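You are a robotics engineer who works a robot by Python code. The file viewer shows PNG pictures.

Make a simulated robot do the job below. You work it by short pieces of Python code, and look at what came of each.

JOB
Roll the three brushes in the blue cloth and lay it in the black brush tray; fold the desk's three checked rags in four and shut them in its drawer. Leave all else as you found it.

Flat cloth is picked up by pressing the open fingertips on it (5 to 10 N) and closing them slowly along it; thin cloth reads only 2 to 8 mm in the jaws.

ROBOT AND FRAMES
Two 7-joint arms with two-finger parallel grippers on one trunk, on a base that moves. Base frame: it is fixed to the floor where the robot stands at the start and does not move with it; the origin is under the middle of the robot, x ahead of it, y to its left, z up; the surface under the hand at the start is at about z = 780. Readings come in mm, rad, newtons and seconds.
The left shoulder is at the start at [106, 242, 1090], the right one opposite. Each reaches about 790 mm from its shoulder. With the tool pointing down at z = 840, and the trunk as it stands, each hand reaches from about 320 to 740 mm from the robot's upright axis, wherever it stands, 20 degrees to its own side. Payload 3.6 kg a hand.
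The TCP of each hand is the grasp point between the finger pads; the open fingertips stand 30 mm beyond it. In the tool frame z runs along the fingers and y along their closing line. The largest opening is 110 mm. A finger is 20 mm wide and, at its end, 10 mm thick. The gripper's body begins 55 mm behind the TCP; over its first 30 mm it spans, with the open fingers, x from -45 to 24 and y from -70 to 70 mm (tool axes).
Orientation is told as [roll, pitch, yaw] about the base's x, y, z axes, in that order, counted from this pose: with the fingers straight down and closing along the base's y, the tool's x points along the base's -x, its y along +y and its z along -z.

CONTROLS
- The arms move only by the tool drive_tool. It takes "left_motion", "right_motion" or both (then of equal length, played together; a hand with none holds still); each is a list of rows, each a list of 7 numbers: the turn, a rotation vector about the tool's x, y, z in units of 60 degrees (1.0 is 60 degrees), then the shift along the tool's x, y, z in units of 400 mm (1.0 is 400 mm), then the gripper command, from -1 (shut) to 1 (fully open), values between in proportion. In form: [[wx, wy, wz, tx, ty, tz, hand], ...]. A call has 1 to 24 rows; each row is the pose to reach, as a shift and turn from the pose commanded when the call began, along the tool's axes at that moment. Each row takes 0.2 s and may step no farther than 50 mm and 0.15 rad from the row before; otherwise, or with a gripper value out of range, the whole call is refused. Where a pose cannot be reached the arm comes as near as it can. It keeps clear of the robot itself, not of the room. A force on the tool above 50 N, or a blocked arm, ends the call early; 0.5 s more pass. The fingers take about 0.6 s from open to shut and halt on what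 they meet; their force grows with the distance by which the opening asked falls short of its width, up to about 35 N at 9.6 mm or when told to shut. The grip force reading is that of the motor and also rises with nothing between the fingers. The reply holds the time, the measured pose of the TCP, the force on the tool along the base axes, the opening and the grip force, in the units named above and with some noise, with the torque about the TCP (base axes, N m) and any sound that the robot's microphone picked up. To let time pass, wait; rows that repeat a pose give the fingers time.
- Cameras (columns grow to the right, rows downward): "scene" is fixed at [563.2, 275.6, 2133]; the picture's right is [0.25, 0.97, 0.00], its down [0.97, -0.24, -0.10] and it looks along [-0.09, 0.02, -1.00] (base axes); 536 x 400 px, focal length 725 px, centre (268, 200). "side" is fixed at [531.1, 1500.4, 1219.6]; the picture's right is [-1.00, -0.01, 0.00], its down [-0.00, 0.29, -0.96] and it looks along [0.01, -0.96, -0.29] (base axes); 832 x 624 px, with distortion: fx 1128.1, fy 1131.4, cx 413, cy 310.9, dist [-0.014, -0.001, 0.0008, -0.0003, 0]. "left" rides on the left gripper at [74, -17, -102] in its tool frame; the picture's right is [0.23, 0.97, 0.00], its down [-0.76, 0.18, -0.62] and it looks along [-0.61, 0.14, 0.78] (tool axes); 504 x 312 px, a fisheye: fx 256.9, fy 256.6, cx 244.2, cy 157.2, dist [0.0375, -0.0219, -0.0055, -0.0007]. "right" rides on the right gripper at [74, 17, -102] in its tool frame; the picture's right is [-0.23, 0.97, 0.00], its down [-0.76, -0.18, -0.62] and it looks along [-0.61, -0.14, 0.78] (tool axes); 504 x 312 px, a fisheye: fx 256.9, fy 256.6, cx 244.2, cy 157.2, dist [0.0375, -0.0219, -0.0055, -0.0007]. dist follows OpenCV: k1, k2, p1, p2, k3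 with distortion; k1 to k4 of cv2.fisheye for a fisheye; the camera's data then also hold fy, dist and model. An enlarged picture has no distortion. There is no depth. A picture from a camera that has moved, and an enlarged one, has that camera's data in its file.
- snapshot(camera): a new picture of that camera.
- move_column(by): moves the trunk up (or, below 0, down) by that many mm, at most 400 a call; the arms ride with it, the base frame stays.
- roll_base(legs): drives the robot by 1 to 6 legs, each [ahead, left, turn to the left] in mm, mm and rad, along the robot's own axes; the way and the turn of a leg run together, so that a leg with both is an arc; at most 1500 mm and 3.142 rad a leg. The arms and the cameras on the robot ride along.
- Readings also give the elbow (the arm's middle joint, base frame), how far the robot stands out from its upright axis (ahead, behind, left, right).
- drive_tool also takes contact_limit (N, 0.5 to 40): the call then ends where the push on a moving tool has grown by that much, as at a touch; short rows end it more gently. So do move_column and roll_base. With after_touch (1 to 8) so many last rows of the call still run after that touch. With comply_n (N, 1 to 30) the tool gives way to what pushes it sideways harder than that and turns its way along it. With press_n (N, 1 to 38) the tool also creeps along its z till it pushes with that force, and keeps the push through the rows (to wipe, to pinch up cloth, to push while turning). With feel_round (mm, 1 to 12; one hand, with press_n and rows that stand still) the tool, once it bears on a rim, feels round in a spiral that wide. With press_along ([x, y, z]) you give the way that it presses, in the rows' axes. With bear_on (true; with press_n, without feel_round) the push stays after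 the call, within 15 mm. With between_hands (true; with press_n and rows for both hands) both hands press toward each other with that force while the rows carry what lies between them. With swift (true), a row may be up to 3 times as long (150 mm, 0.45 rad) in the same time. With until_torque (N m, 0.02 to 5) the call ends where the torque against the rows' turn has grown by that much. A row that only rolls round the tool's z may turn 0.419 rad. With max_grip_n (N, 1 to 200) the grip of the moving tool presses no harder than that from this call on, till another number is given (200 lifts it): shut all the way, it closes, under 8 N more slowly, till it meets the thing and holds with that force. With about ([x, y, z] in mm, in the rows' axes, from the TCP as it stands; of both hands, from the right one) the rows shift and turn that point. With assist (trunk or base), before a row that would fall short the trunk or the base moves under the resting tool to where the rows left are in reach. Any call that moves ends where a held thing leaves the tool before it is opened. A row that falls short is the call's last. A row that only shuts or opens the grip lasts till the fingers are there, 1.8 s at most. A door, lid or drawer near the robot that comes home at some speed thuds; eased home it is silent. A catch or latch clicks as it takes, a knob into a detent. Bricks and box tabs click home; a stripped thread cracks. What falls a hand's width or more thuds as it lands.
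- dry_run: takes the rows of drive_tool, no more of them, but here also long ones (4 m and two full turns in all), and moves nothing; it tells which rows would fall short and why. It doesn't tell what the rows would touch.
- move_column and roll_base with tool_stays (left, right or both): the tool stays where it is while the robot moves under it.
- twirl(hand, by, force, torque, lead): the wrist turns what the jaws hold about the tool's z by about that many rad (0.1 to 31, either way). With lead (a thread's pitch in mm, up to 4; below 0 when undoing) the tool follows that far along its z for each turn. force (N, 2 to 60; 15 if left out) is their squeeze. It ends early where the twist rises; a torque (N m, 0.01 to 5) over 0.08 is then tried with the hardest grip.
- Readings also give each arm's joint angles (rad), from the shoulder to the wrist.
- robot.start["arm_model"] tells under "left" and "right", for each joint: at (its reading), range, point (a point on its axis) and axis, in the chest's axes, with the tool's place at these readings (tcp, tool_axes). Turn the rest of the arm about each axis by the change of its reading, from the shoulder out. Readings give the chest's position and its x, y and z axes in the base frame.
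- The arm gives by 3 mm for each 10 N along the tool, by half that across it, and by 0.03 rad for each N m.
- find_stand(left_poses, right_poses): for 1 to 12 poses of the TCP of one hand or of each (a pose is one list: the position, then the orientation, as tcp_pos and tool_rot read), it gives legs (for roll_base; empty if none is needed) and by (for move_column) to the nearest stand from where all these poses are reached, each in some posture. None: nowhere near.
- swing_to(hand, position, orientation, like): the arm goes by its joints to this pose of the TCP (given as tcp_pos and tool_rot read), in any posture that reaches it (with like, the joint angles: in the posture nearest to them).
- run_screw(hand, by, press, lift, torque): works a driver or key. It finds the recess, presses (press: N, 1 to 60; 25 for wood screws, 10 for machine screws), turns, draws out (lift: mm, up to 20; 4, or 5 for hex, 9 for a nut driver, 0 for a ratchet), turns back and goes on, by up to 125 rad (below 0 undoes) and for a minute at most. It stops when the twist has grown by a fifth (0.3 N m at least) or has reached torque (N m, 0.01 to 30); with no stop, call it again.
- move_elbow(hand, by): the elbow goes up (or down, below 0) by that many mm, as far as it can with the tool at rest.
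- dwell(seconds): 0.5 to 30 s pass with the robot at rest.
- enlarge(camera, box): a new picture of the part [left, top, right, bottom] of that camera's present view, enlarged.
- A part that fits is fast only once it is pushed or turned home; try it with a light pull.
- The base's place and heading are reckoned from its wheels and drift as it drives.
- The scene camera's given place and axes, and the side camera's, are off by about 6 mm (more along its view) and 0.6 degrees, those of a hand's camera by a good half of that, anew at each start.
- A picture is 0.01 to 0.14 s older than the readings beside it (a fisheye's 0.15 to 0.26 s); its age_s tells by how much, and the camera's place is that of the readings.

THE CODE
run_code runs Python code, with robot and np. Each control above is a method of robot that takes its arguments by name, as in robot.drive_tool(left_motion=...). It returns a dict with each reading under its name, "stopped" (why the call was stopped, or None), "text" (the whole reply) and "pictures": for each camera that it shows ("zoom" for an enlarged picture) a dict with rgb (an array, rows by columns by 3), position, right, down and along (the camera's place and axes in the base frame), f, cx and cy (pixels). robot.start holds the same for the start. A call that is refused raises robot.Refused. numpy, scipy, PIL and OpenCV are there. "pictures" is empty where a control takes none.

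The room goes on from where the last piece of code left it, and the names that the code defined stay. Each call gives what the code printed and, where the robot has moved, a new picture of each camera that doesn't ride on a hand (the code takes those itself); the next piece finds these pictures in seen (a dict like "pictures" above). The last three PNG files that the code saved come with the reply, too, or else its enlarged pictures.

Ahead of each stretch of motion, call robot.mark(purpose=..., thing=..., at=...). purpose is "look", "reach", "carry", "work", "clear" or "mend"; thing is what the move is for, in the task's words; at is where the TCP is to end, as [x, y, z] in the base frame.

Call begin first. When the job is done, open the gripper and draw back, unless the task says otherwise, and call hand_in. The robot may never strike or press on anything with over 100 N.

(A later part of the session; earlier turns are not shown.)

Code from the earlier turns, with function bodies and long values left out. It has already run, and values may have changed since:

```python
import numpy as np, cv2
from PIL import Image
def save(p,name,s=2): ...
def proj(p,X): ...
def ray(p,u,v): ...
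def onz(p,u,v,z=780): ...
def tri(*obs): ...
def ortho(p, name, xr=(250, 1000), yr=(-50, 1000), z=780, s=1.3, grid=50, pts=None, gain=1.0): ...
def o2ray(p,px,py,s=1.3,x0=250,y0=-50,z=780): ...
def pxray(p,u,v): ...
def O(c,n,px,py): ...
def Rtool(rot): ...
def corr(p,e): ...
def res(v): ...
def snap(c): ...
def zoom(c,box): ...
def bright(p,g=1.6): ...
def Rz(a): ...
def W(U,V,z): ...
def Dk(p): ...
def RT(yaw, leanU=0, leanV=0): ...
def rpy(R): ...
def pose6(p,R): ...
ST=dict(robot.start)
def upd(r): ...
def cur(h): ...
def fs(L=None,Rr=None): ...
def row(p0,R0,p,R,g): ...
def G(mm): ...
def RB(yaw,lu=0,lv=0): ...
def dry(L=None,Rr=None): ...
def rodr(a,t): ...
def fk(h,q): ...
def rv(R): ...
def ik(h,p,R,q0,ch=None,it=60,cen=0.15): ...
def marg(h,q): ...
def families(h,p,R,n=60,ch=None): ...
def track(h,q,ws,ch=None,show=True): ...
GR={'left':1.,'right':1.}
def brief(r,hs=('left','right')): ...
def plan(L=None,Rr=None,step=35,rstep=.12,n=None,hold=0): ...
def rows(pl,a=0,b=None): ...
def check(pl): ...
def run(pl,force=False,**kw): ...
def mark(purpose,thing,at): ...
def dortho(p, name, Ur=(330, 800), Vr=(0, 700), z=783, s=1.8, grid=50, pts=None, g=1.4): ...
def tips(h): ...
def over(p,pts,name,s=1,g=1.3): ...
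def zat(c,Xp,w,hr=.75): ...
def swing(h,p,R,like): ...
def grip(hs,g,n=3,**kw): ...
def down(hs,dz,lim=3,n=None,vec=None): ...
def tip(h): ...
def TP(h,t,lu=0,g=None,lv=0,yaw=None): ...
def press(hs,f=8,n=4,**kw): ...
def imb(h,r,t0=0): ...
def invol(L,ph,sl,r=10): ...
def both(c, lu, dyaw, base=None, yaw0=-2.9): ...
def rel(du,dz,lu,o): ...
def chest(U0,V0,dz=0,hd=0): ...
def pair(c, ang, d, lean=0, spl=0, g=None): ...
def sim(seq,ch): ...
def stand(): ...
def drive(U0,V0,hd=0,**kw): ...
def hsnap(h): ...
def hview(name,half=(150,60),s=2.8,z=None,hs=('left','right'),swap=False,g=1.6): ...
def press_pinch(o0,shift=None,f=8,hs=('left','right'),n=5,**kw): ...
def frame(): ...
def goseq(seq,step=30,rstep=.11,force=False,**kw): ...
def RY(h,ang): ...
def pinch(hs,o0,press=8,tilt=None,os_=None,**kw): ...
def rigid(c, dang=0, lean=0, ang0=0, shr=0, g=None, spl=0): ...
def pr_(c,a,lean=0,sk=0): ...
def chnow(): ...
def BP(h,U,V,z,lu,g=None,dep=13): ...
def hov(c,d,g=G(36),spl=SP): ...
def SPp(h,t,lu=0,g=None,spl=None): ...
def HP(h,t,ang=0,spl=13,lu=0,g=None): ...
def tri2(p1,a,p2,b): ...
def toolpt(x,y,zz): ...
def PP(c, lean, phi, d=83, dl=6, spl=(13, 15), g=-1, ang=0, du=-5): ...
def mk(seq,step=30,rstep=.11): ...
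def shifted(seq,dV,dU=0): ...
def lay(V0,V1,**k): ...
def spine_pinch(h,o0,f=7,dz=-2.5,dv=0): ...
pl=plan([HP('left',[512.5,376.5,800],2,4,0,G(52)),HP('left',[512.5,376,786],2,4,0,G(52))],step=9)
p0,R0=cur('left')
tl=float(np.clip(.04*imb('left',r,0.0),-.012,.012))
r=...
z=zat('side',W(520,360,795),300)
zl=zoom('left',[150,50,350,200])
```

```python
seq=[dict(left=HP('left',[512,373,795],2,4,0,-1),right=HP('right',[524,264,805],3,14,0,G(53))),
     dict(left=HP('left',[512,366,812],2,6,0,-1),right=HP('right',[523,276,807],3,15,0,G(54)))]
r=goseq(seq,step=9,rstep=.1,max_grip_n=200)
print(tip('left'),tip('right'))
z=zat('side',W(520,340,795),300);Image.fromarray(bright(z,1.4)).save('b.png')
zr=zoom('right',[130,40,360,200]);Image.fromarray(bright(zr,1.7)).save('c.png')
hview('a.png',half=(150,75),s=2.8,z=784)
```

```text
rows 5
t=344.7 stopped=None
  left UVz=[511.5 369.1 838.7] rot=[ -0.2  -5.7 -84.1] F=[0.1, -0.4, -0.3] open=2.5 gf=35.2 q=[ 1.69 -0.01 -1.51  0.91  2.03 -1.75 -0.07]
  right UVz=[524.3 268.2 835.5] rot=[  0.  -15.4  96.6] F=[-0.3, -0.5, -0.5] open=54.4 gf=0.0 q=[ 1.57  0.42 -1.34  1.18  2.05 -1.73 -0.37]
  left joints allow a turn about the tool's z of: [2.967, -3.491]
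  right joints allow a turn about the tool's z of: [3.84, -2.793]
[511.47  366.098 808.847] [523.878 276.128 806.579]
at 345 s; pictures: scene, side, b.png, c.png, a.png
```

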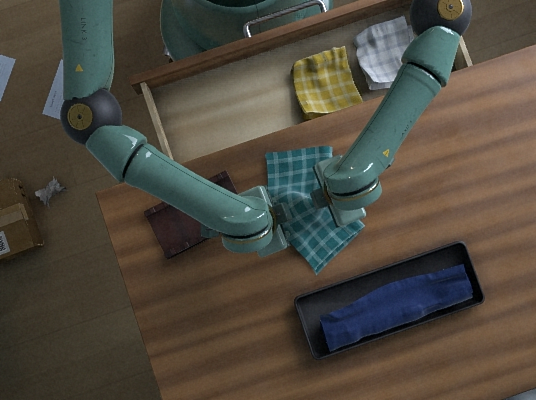

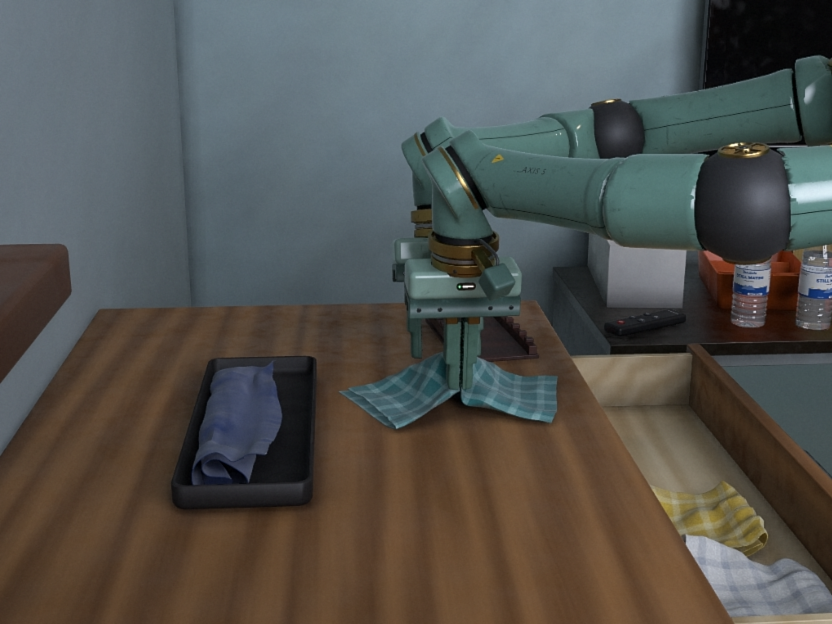

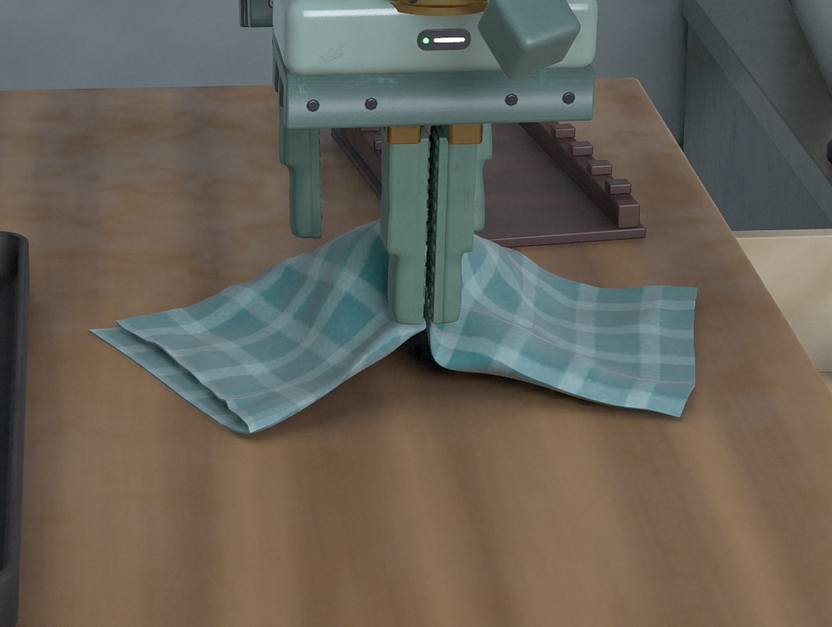

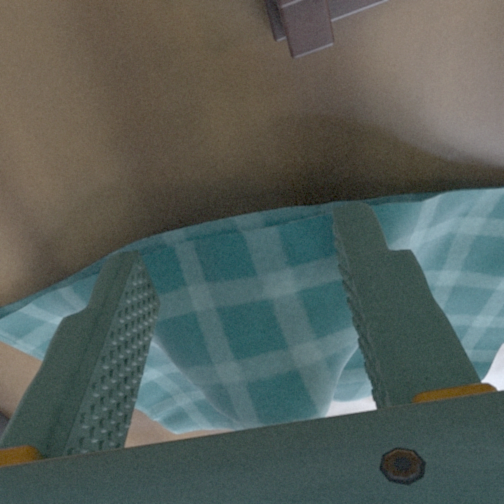

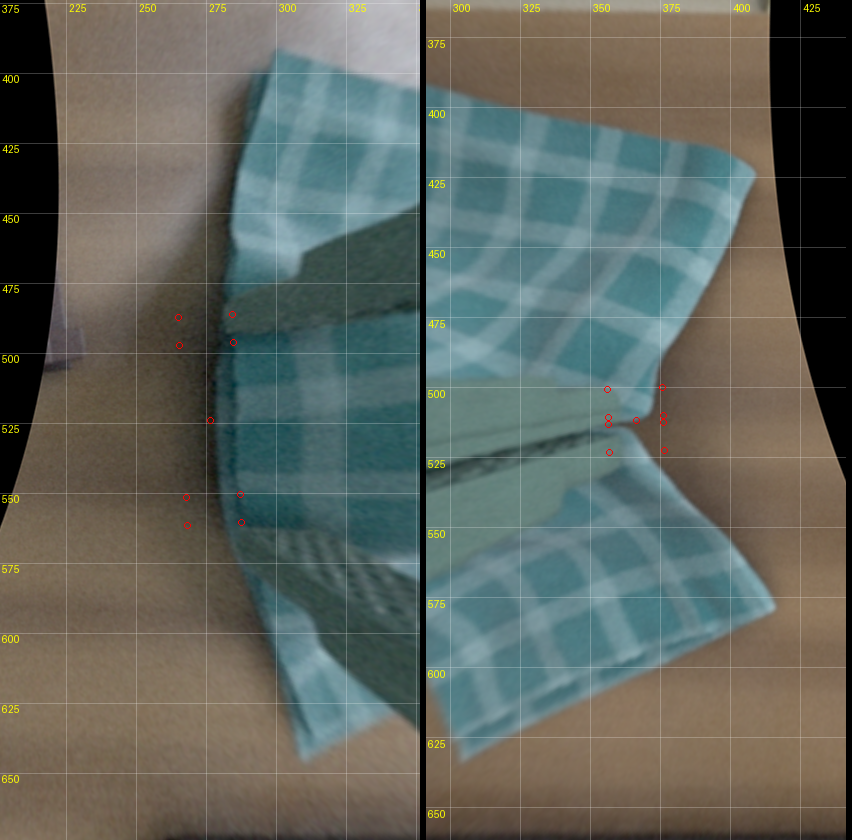

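```python
mark('reach','teal checked rag',W(520.5,286,814))
seq=[dict(left=HP('left',[512,366,812],2,7,0,-1),right=HP('right',[521.5,292,803],3,16,0,G(54))),
     dict(left=HP('left',[512,366,813],2,8,0,-1),right=HP('right',[520.5,295,787],3,17,0,G(54)))]
r=goseq(seq,step=9,rstep=.1)
h='right';R=cur(h)[1];tq=(R.T@np.array(ST[h+'_torque']))[0]+.03*(R.T@np.array(ST[h+'_wrist_force']))[1]
zr=zoom('right',[130,40,360,200]);Image.fromarray(bright(zr,1.7)).save('c.png')
hview('a.png',half=(150,75),s=2.8,z=784,hs=('right',))
print(tip('right'),tq)
```

```text
rows 6
t=346.3 stopped=None
  left UVz=[512.2 371.4 842.9] rot=[  0.2  -8.6 -84.1] F=[0.1, -0.2, -0.2] open=2.5 gf=35.0 q=[ 1.68  0.03 -1.49  0.97  2.02 -1.72 -0.08]
  right UVz=[520.4 286.4 815.4] rot=[  0.  -16.7  97.1] F=[-0.1, -0.3, -0.4] open=54.4 gf=0.0 q=[ 1.53  0.39 -1.33  1.17  2.01 -1.67 -0.4 ]
  left joints allow a turn about the tool's z of: [2.967, -3.491]
  right joints allow a turn about the tool's z of: [3.84, -2.618]
[519.9   294.963 786.661] 0.03190632114033137
at 346 s; pictures: scene, side, c.png, a.png
```

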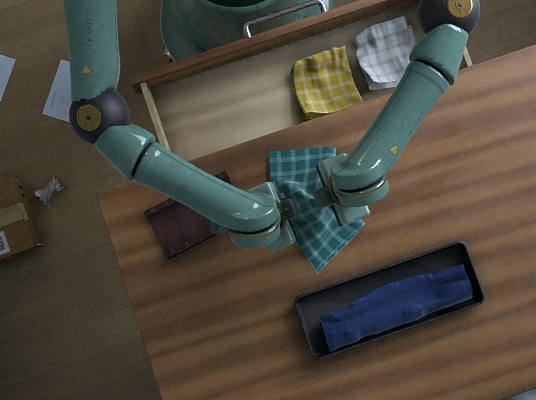

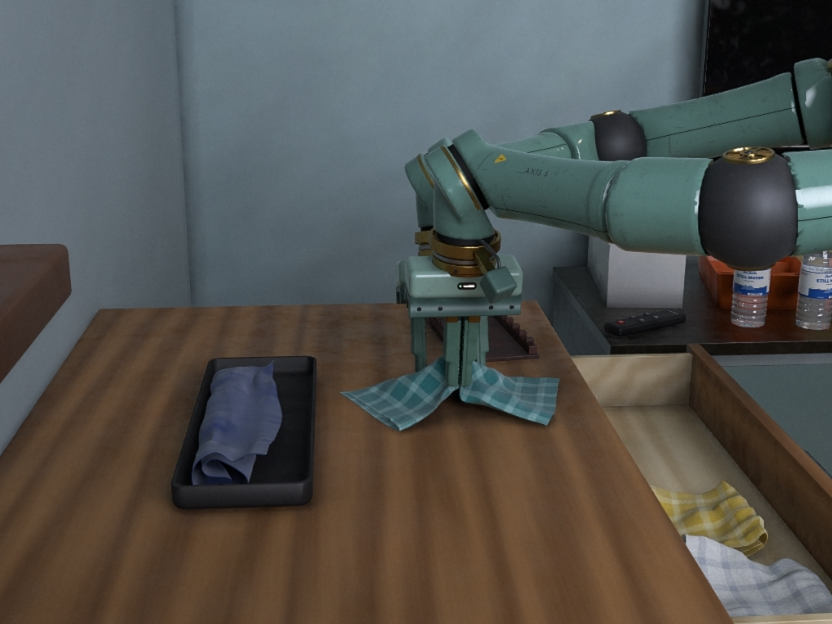

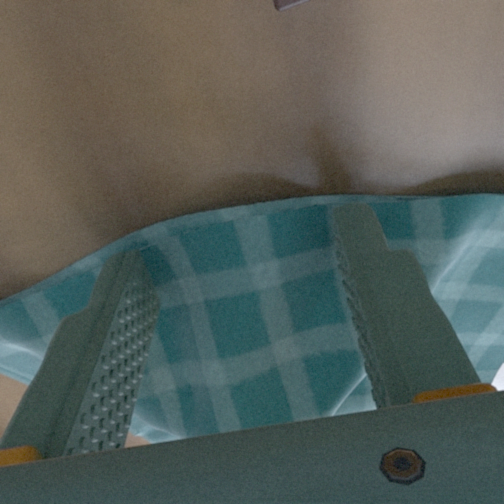

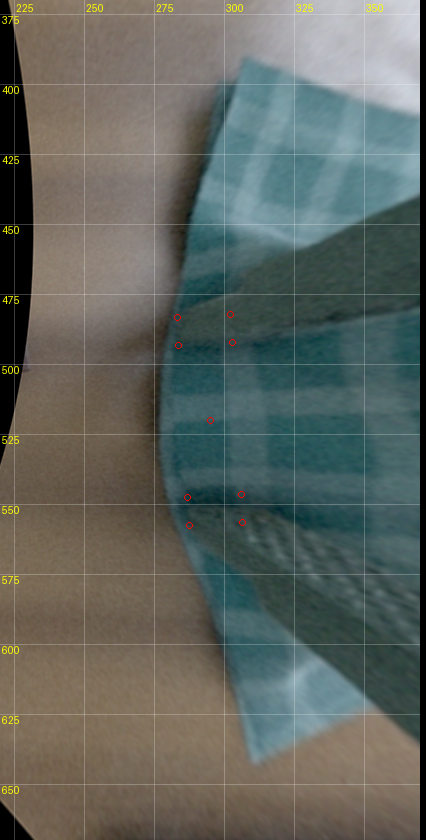

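```python
p0,R0=cur(h)
rws=[row(p0,R0,p0+W(0,3,-0.3),R0,GR[h])]
r=upd(robot.drive_tool(right_motion=rws+[row(p0,R0,p0+W(0,3,-3.5),R0,GR[h])]*3,press_n=10));brief(r,[h])
tl=float(np.clip(.04*imb(h,r,tq),-.012,.012));print('tilt',tl)
r=upd(robot.drive_tool(right_motion=[[tl/(np.pi/3),0,0,0,0,0,G(o)] for o in (46,38)],press_n=10,max_grip_n=200));GR[h]=G(38);brief(r,[h]);print(imb(h,r,tq))
zr=zoom('right',[130,40,360,200]);Image.fromarray(bright(zr,1.8)).save('c.png')
z=zat('side',W(520,340,795),300);Image.fromarray(bright(z,1.4)).save('b.png')
```

```text
t=347.3 stopped=None
  right UVz=[520.6 289.9 813.5] rot=[  0.2 -16.7  97.1] F=[0.5, -2.0, 11.6] open=54.4 gf=0.0 q=[ 1.53  0.37 -1.33  1.15  2.   -1.67 -0.4 ]
  left_mean force: [0.3, -0.45, -0.06]
  right_mean force: [0.98, -2.64, 14.53]
  right joints allow a turn about the tool's z of: [3.84, -2.618]
tilt -0.007051089664827313
t=348.1 stopped=None
  right UVz=[520.2 290.4 813.5] rot=[  0.4 -16.9  97. ] F=[-0.9, -1.5, 8.9] open=37.8 gf=1.1 q=[ 1.53  0.37 -1.33  1.15  2.01 -1.67 -0.4 ]
  right joints allow a turn about the tool's z of: [3.84, -2.618]
-0.029330780871312044
at 348 s; pictures: scene, side, c.png, b.png
```

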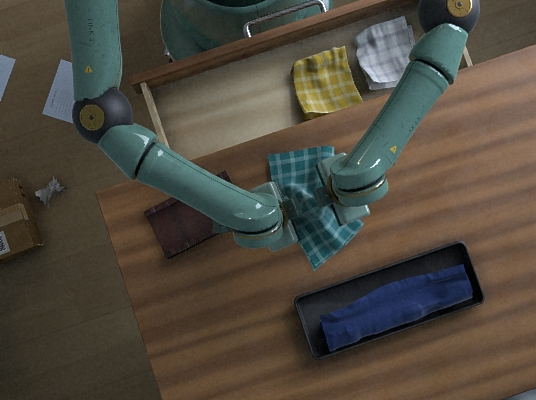

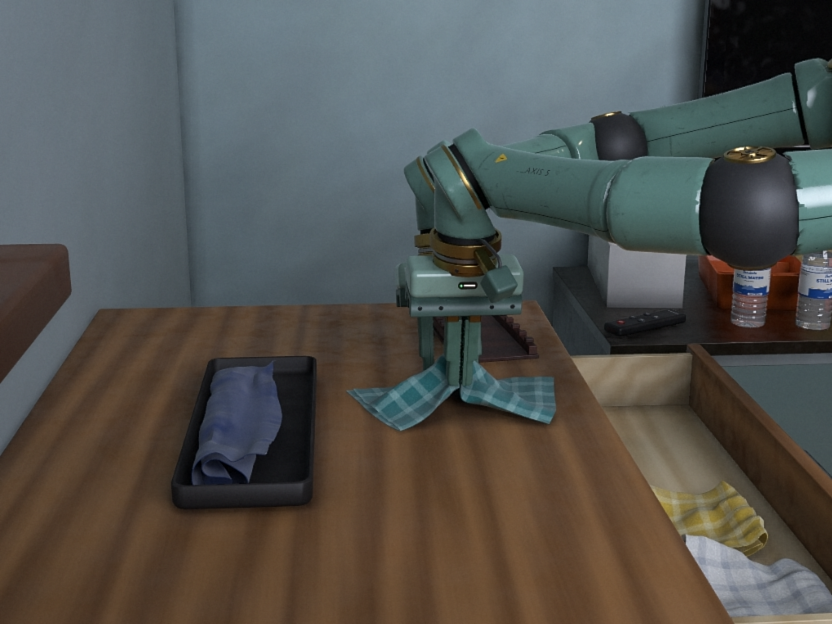

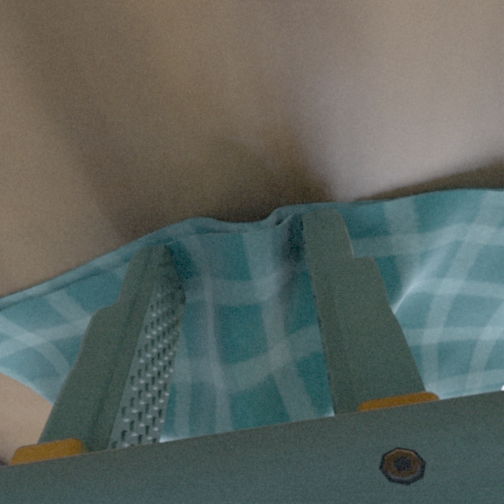

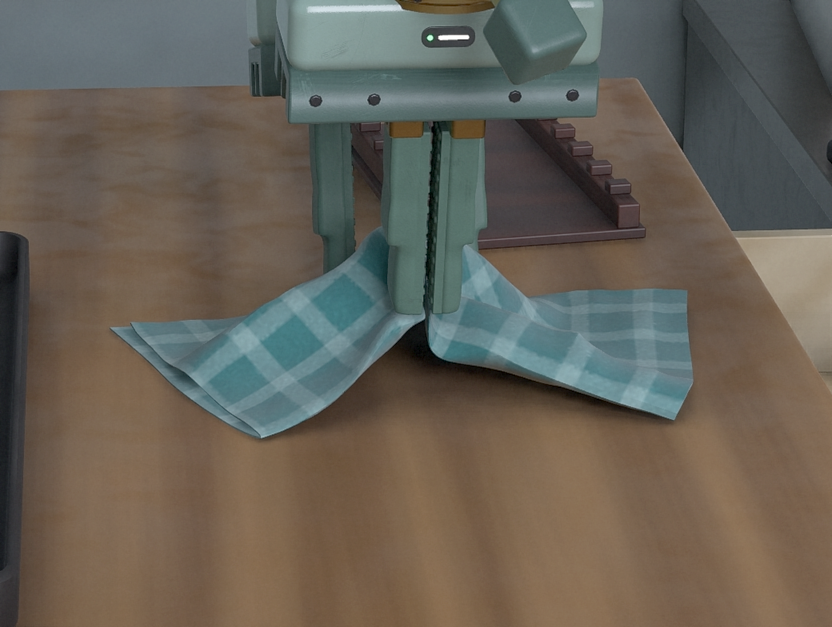

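```python
r=upd(robot.drive_tool(right_motion=[[0,0,0,0,0,0,g] for g in (G(29),G(20),G(11),-1,-1)],press_n=9,max_grip_n=200));GR['right']=-1.;brief(r,['right'])
print(tip('left'),tip('right'))
zr=zoom('right',[130,40,360,200]);Image.fromarray(bright(zr,1.8)).save('c.png')
z=zat('side',W(520,340,795),300);Image.fromarray(bright(z,1.4)).save('b.png')
hview('a.png',half=(150,75),s=2.8,z=784)
```

```text
t=354.7 stopped=None
  right UVz=[520.7 290.7 813.4] rot=[  0.4 -16.9  96.9] F=[-0.8, -2.2, 10.8] open=4.0 gf=10.6 q=[ 1.52  0.37 -1.32  1.15  2.01 -1.68 -0.4 ]
  left_mean force: [0.21, -0.58, -0.17]
  right_mean force: [-0.49, -0.39, 9.24]
  right joints allow a turn about the tool's z of: [3.84, -2.618]
[511.782 366.949 813.728] [520.011 299.358 784.697]
at 355 s; pictures: scene, side, c.png, b.png, a.png
```

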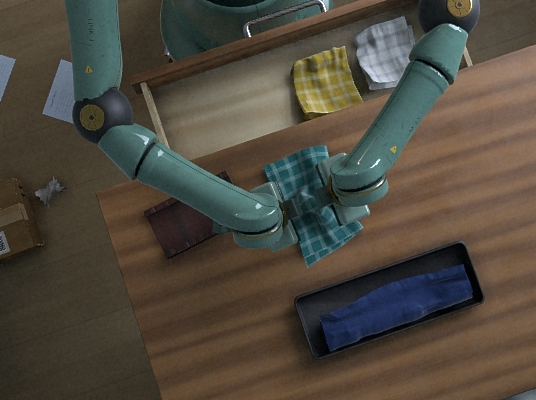

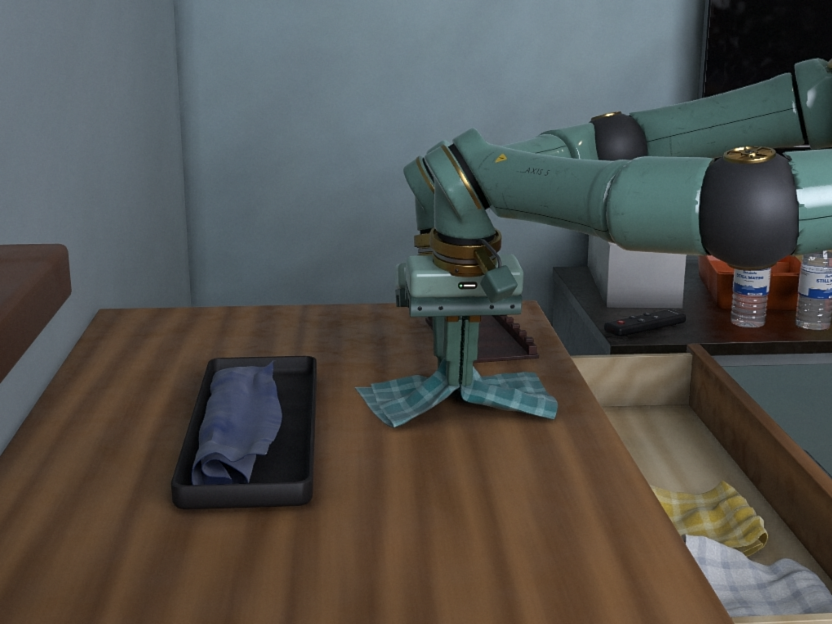

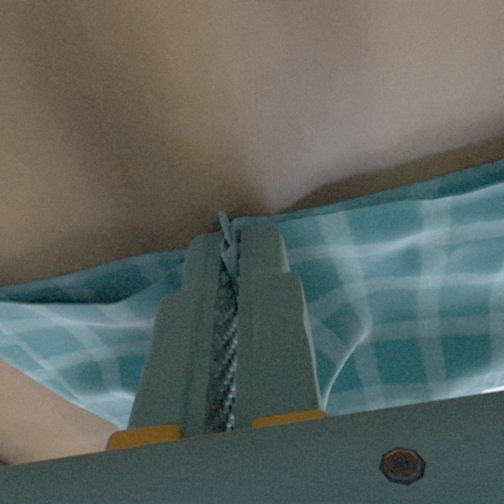

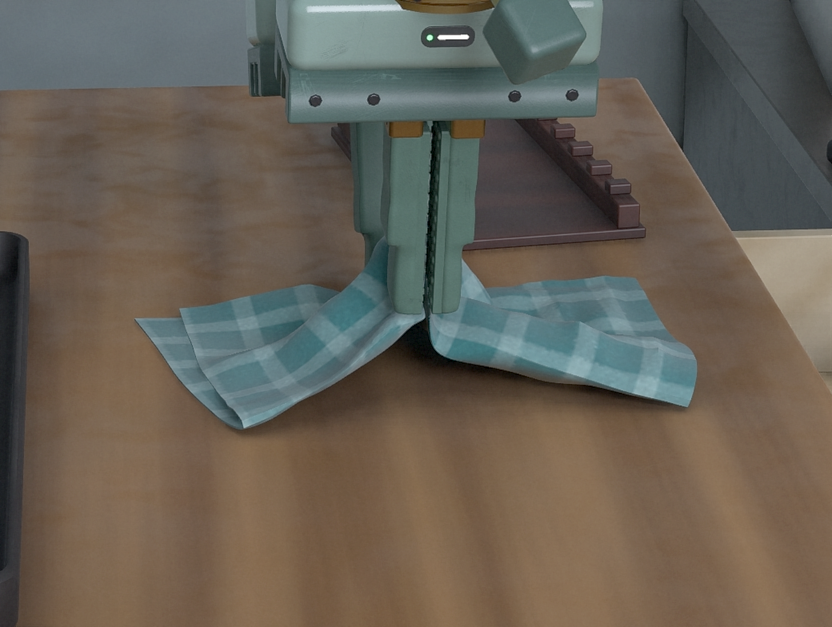

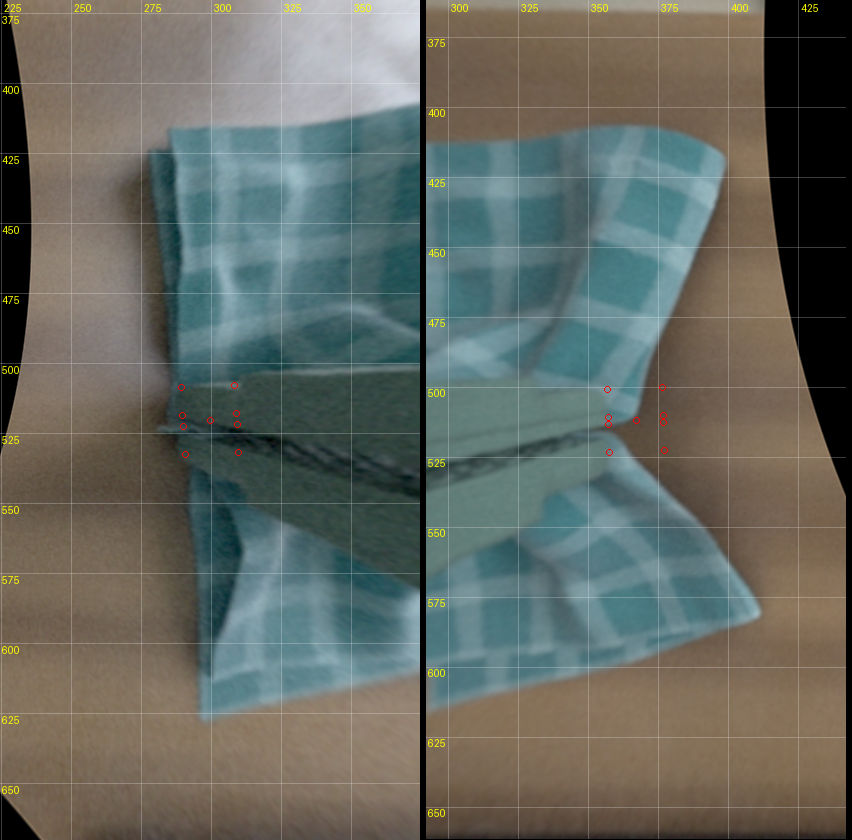

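```python
mark('carry','teal checked rag',W(250,314,724))
K=dict(d=82,dl=0,spl=(9,11))
seq=[dict(left=HP('left',[512,369,826],2,8,0,-1),right=HP('right',[519.5,294,812],3,15,0,-1)),
     PP((514,330,860),6,0,**K),PP((505,328,898),20,10,**K),PP((484,326,890),29,25,**K),PP((460,324,869),30,35,**K),PP((420,322,850),30,55,**K),PP((378,320,822),28,75,**K)]
pl=mk(seq,step=19,rstep=.1);print(len(pl['left']))
r=run(pl,max_grip_n=200)
print(tip('left'),tip('right'))
z=zat('side',W(420,340,820),260);Image.fromarray(bright(z,1.3)).save('b.png')
pr=hsnap('right');Image.fromarray(bright(pr,1.5)).resize((1008,624),Image.LANCZOS).save('r.png')
z2=zat('scene',W(420,320,800),130);Image.fromarray(bright(z2,1.3)).save('a.png')
```

```text
18
t=358.7 stopped=None
  left UVz=[361.9 364.7 847.6] rot=[ 28.2  -7.9 -90.1] F=[0.4, -1.2, -0.1] open=2.5 gf=35.0 q=[ 1.75  0.24 -1.73  2.03  1.43 -1.71  0.8 ]
  right UVz=[366.6 271.7 842.6] rot=[-28.5  -9.5  99.1] F=[0.7, -0.1, -0.3] open=3.6 gf=8.6 q=[ 1.47  0.78 -1.48  2.31  1.31 -1.67  0.41]
  left joints allow a turn about the tool's z of: [3.84, -2.269]
  right joints allow a turn about the tool's z of: [2.618, -3.491]
[375.826 360.103 821.41 ] [380.503 277.334 816.606]
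at 359 s; pictures: scene, side, b.png, r.png, a.png
```

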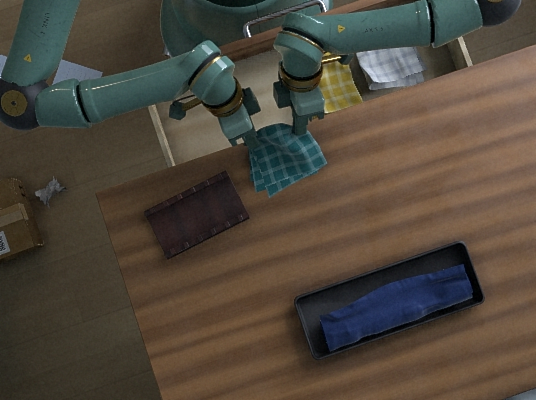

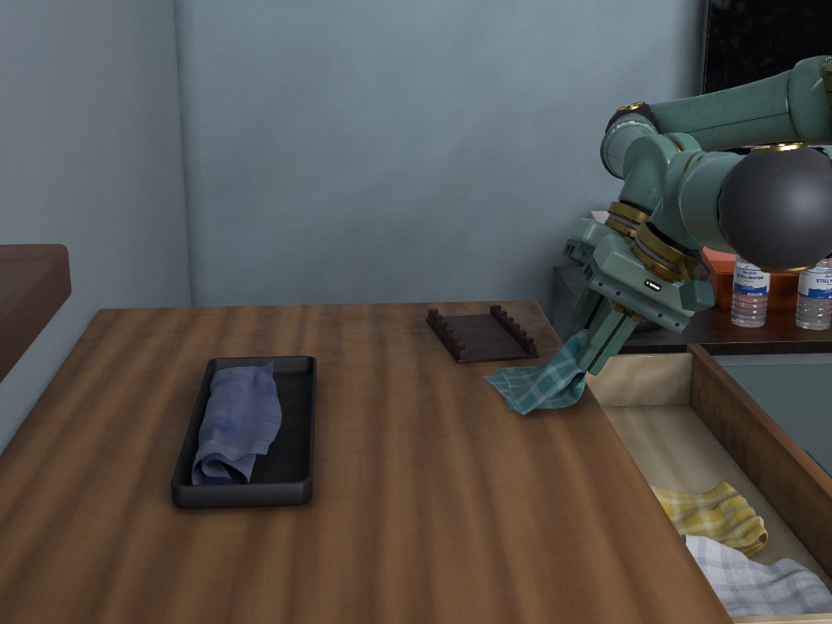

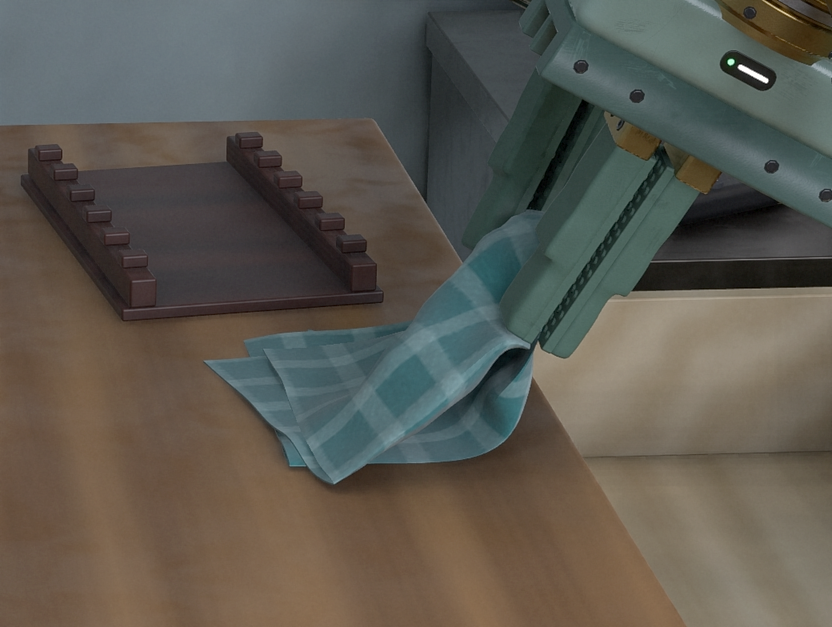

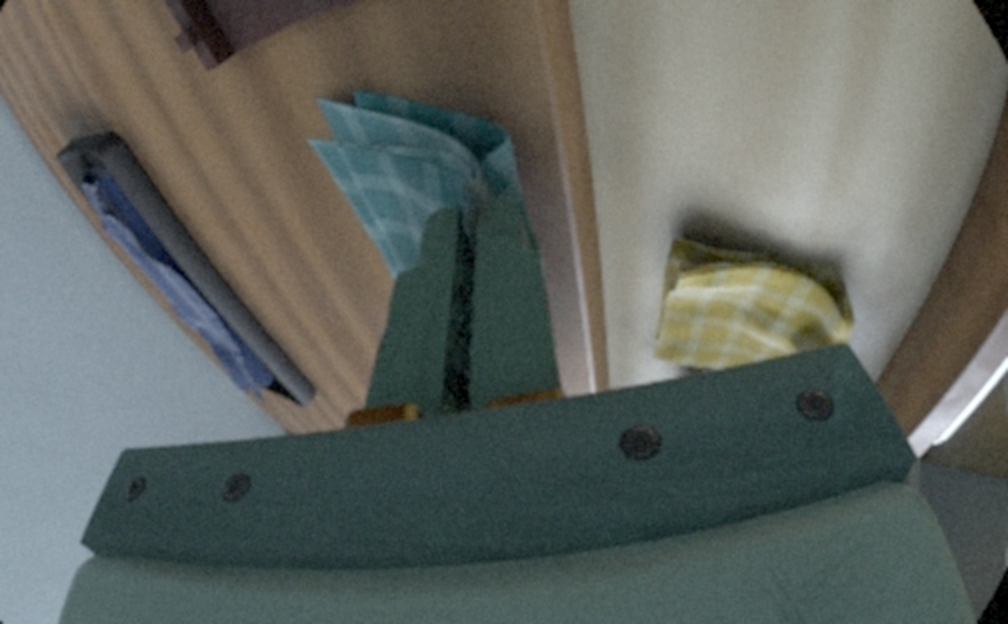

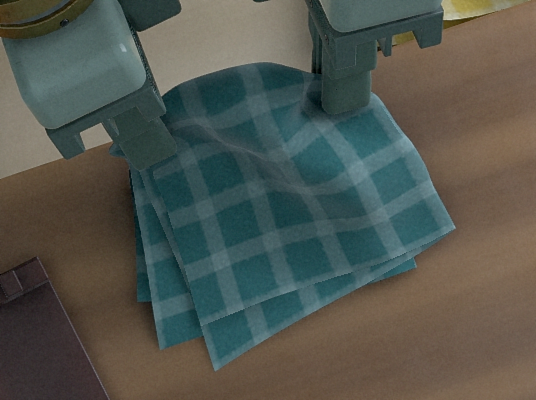

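```python
K=dict(d=85,dl=0,spl=(9,11))
seq=[PP((350,318,793),24,90,**K),PP((326,316,756),18,90,**K),PP((301,314,722),12,90,**K),PP((274,312,701),7,90,**K),PP((250,311,695),3,90,**K)]
r=goseq(seq,step=20,rstep=.08)
print(tip('left'),tip('right'))
p=hsnap('left');Image.fromarray(bright(p,1.5)).resize((1008,624),Image.LANCZOS).save('l.png')
pr=hsnap('right');Image.fromarray(bright(pr,1.7)).resize((1008,624),Image.LANCZOS).save('r.png')
z2=zat('scene',W(290,311,690),120);Image.fromarray(bright(z2,1.7)).save('a.png')
```

```text
rows 12
t=361.5 stopped=None
  left UVz=[246.  358.3 725.1] rot=[  3.2  -8.8 -86.9] F=[0.3, -2.1, 0.6] open=2.5 gf=34.8 q=[ 1.47  0.19 -1.83  1.98  1.46 -1.54  0.77]
  right UVz=[250.4 262.6 725. ] rot=[ -3.2 -11.4  94.5] F=[0.1, 1.3, -0.8] open=3.2 gf=9.0 q=[ 1.23  0.82 -1.61  2.29  1.36 -1.54  0.38]
  left joints allow a turn about the tool's z of: [3.84, -2.269]
  right joints allow a turn about the tool's z of: [2.618, -3.491]
[247.653 353.677 695.502] [252.058 268.512 695.638]
at 362 s; pictures: scene, side, l.png, r.png, a.png
```

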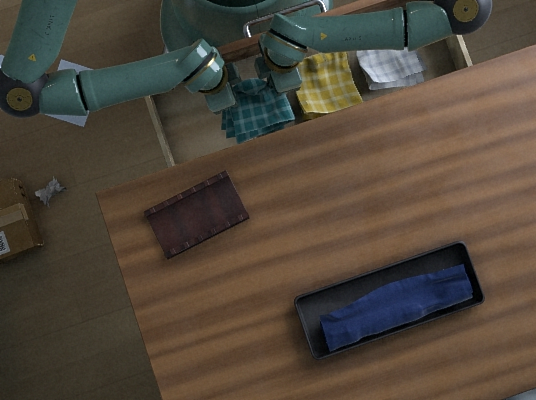

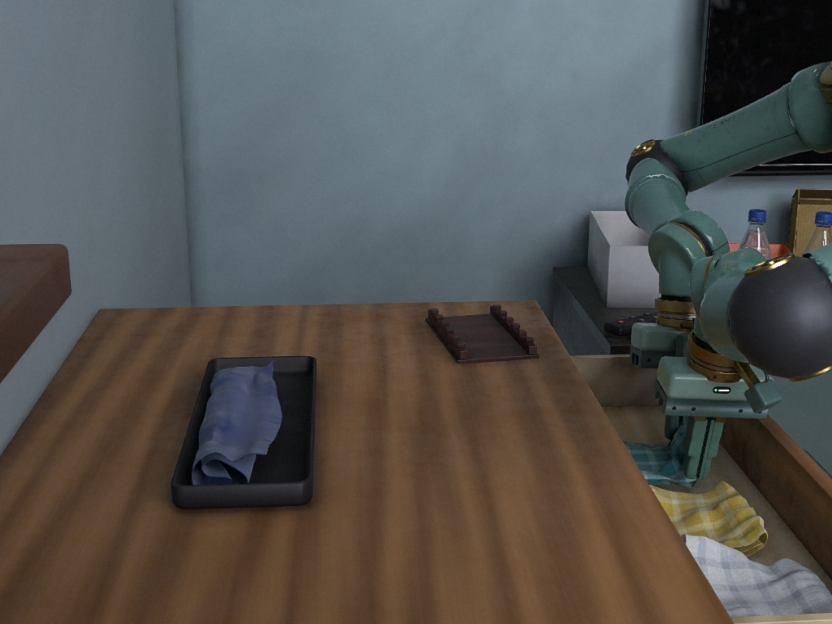

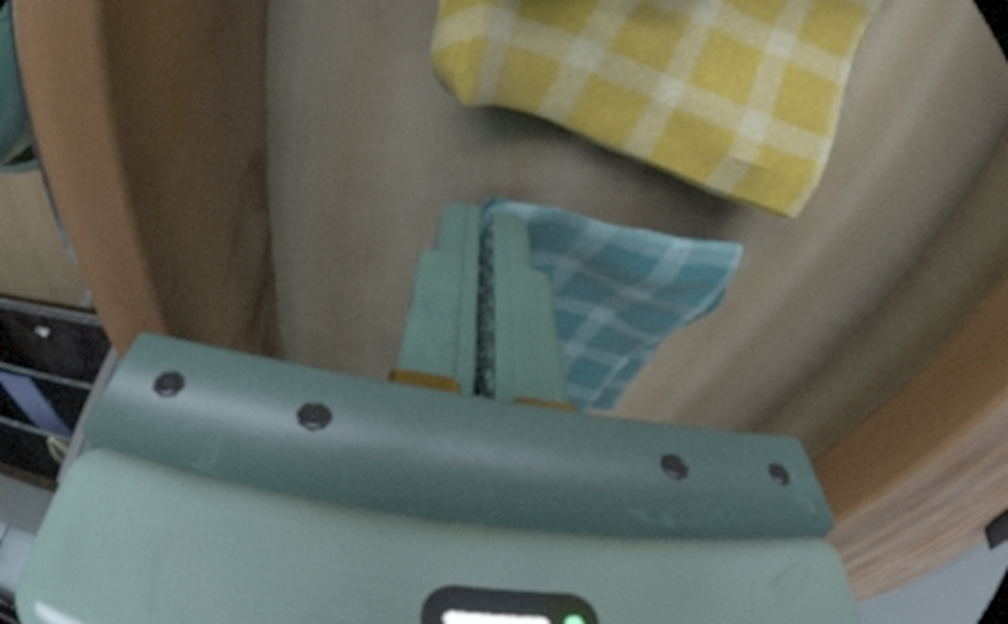

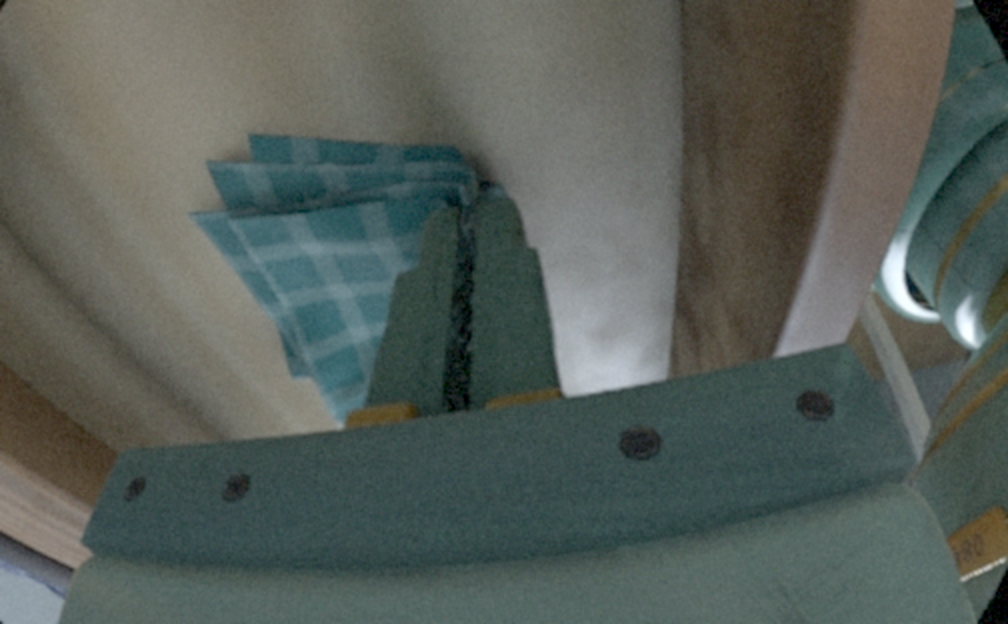

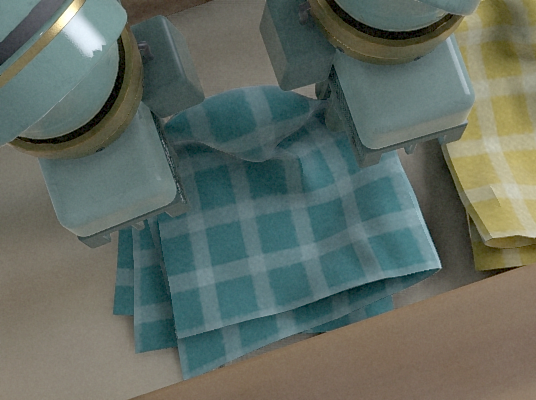

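```python
mark('clear','teal checked rag',W(245,311,800))
K=dict(d=86,dl=0,spl=(9,11))
seq=[PP((244,311,697),2,90,g=G(16),**K),PP((235,311,699),0,90,g=G(30),**K),PP((228,311,713),0,90,g=G(30),**K),PP((230,311,742),0,90,g=G(30),**K),PP((240,311,772),0,90,g=G(30),**K)]
r=goseq(seq,step=14,rstep=.08)
p=hsnap('left');pr=hsnap('right')
Image.fromarray(bright(pr,1.7)).resize((1008,624),Image.LANCZOS).save('r.png')
z2=zat('scene',W(290,311,690),130);dortho(z2,'b.png',Ur=(180,390),Vr=(210,420),z=684,s=3,grid=25,g=1.8)
dortho(pr,'a.png',Ur=(180,390),Vr=(210,420),z=684,s=3,grid=25,g=1.8)
```

```text
rows 9
t=363.9 stopped=None
  left UVz=[237.3 359.5 800.6] rot=[ -0.2  -9.2 -85.9] F=[0.5, -0.4, 0.1] open=30.6 gf=0.1 q=[ 1.64  0.2  -1.74  2.1   1.72 -1.59  0.84]
  right UVz=[243.1 262.8 801.6] rot=[  0.1 -10.7  94.4] F=[-0.5, -0.2, -0.7] open=30.2 gf=0.2 q=[ 1.44  0.83 -1.56  2.41  1.7  -1.67  0.5 ]
  left joints allow a turn about the tool's z of: [3.84, -2.094]
  right joints allow a turn about the tool's z of: [2.443, -3.491]
at 364 s; pictures: scene, side, r.png, b.png, a.png
```

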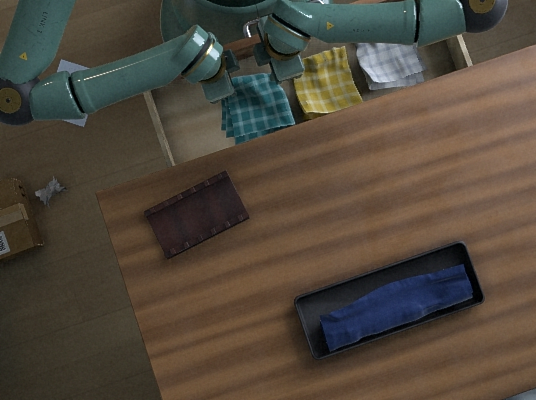

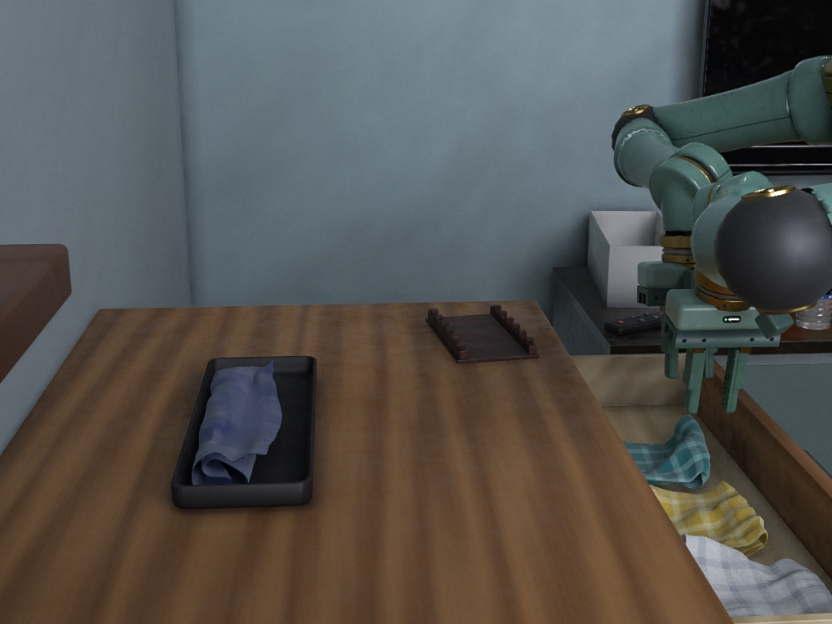

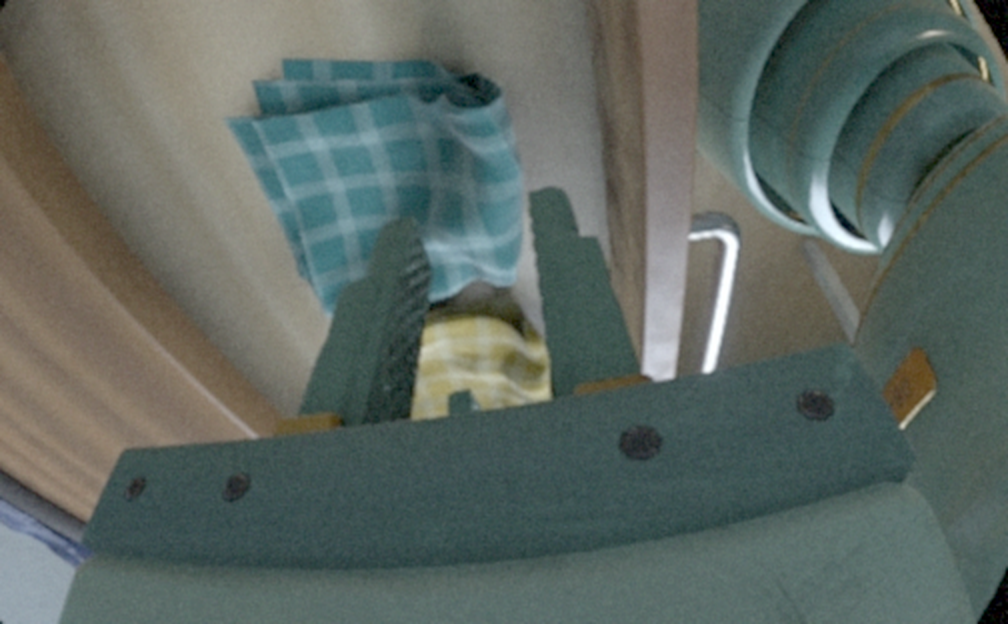

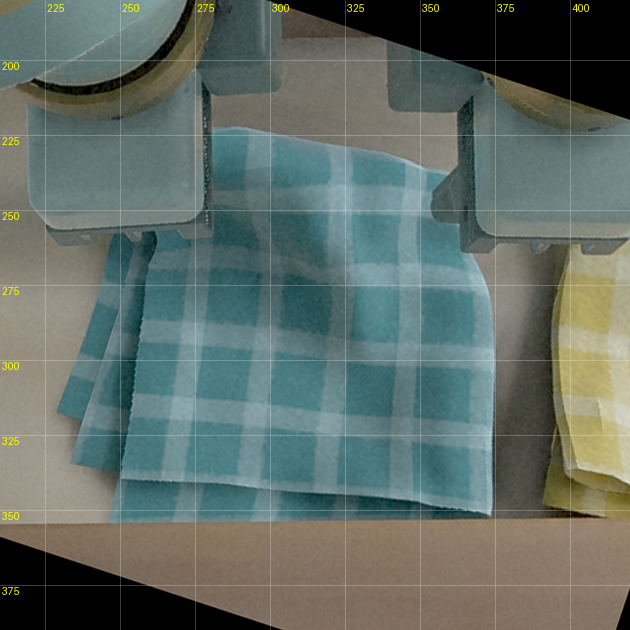

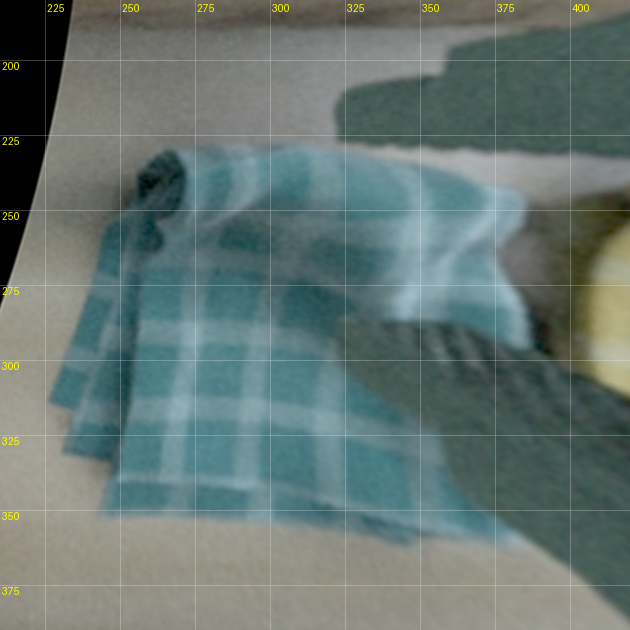

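```python
z=zoom('side',[600,390,832,624]);
pts=[W(238,290,zz) for zz in (678,698,718,738)]+[W(290,398,zz) for zz in (678,698,718,738)]+[W(322,552,zz) for zz in (678,698,718,738)]
over(z,pts,'a.png',1,1.6)
z=zoom('side',[620,400,740,500]);over(z,pts,'b.png',1,1.7)
zr=zoom('right',[100,0,300,170]);Image.fromarray(bright(zr,1.9)).save('c.png')
```

```text
at 364 s; pictures: a.png, b.png, c.png
```

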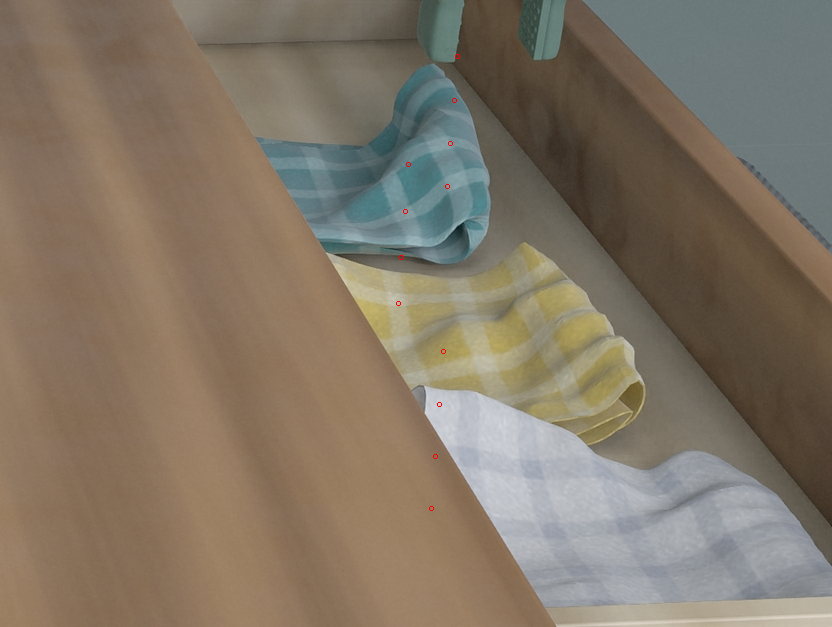

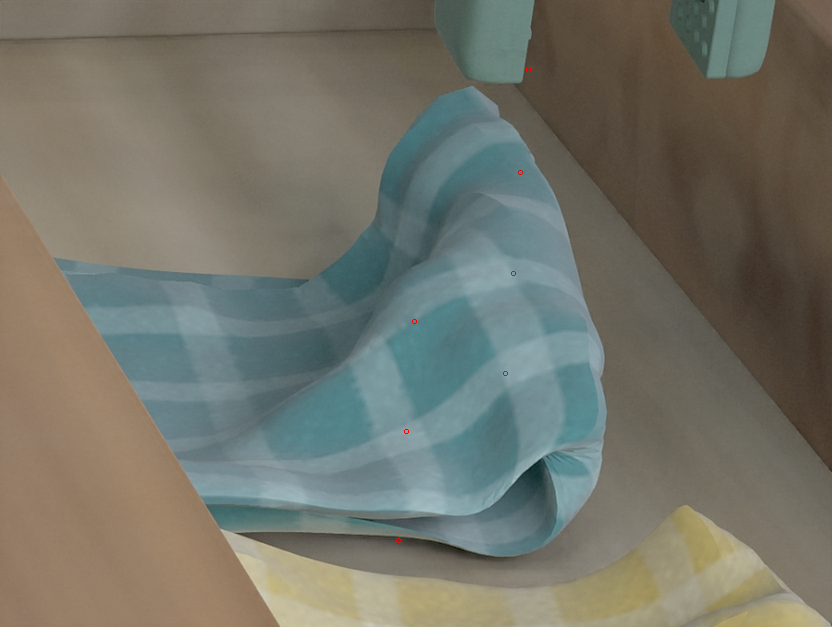

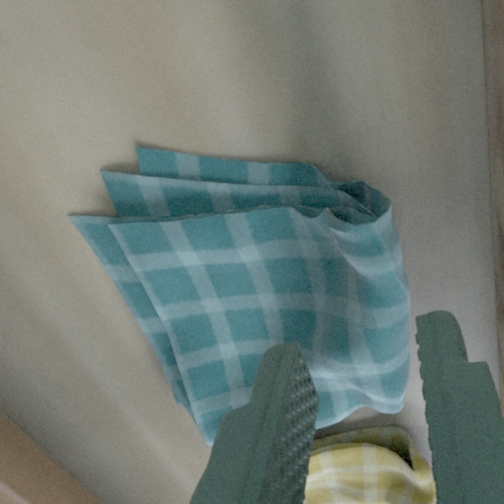

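```python
def rp(t,le,g=-1,spl=6): return HP('right',t,0,spl,le,g)
def lp(t,le=0,g=None,spl=6): return HP('left',t,0,spl,le,g)
pat=[rp([250,276,745],0,G(8),8),rp([246,278,720],0,-1,7),rp([233,278,692],0,-1,6)]
for V,le0 in((295,-12),(280,-15),(260,-18)):
    Rr=pat+[rp([228,278,725],-2),rp([205,V,778],-8),rp([156,V,775],le0),rp([148,V,735],le0),rp([220,V,733],0),rp([290,V,730],18),rp([362,V,728],30),rp([320,V,760],25),rp([300,V-40,860],10)]
    L=[lp([255,380,815]),lp([275,440,850]),lp([300,520,870])]+[lp([300,520,870])]*9
    pl=plan(L,Rr,step=40,rstep=.14);print(V,le0,len(pl['left']),check({h:w[:24] for h,w in pl.items()})[:400])
    Rr=[rp([205,V,778],-8),rp([156,V,775],le0),rp([148,V,735],le0),rp([220,V,733],0),rp([290,V,730],18),rp([362,V,728],30),rp([320,V,760],25),rp([300,V-40,860],10)]
    L=[lp([300,520,870])]*8
    pl=plan(L,Rr,step=48,rstep=.14);print('   ',len(pl['left']),check(pl)[:400])
```

```text
295 -12 24 every row is in reach
    23 every row is in reach
280 -15 24 every row is in reach
    23 every row is in reach
260 -18 25 every row is in reach
    24 every row is in reach
at 364 s; pictures: scene, side
```

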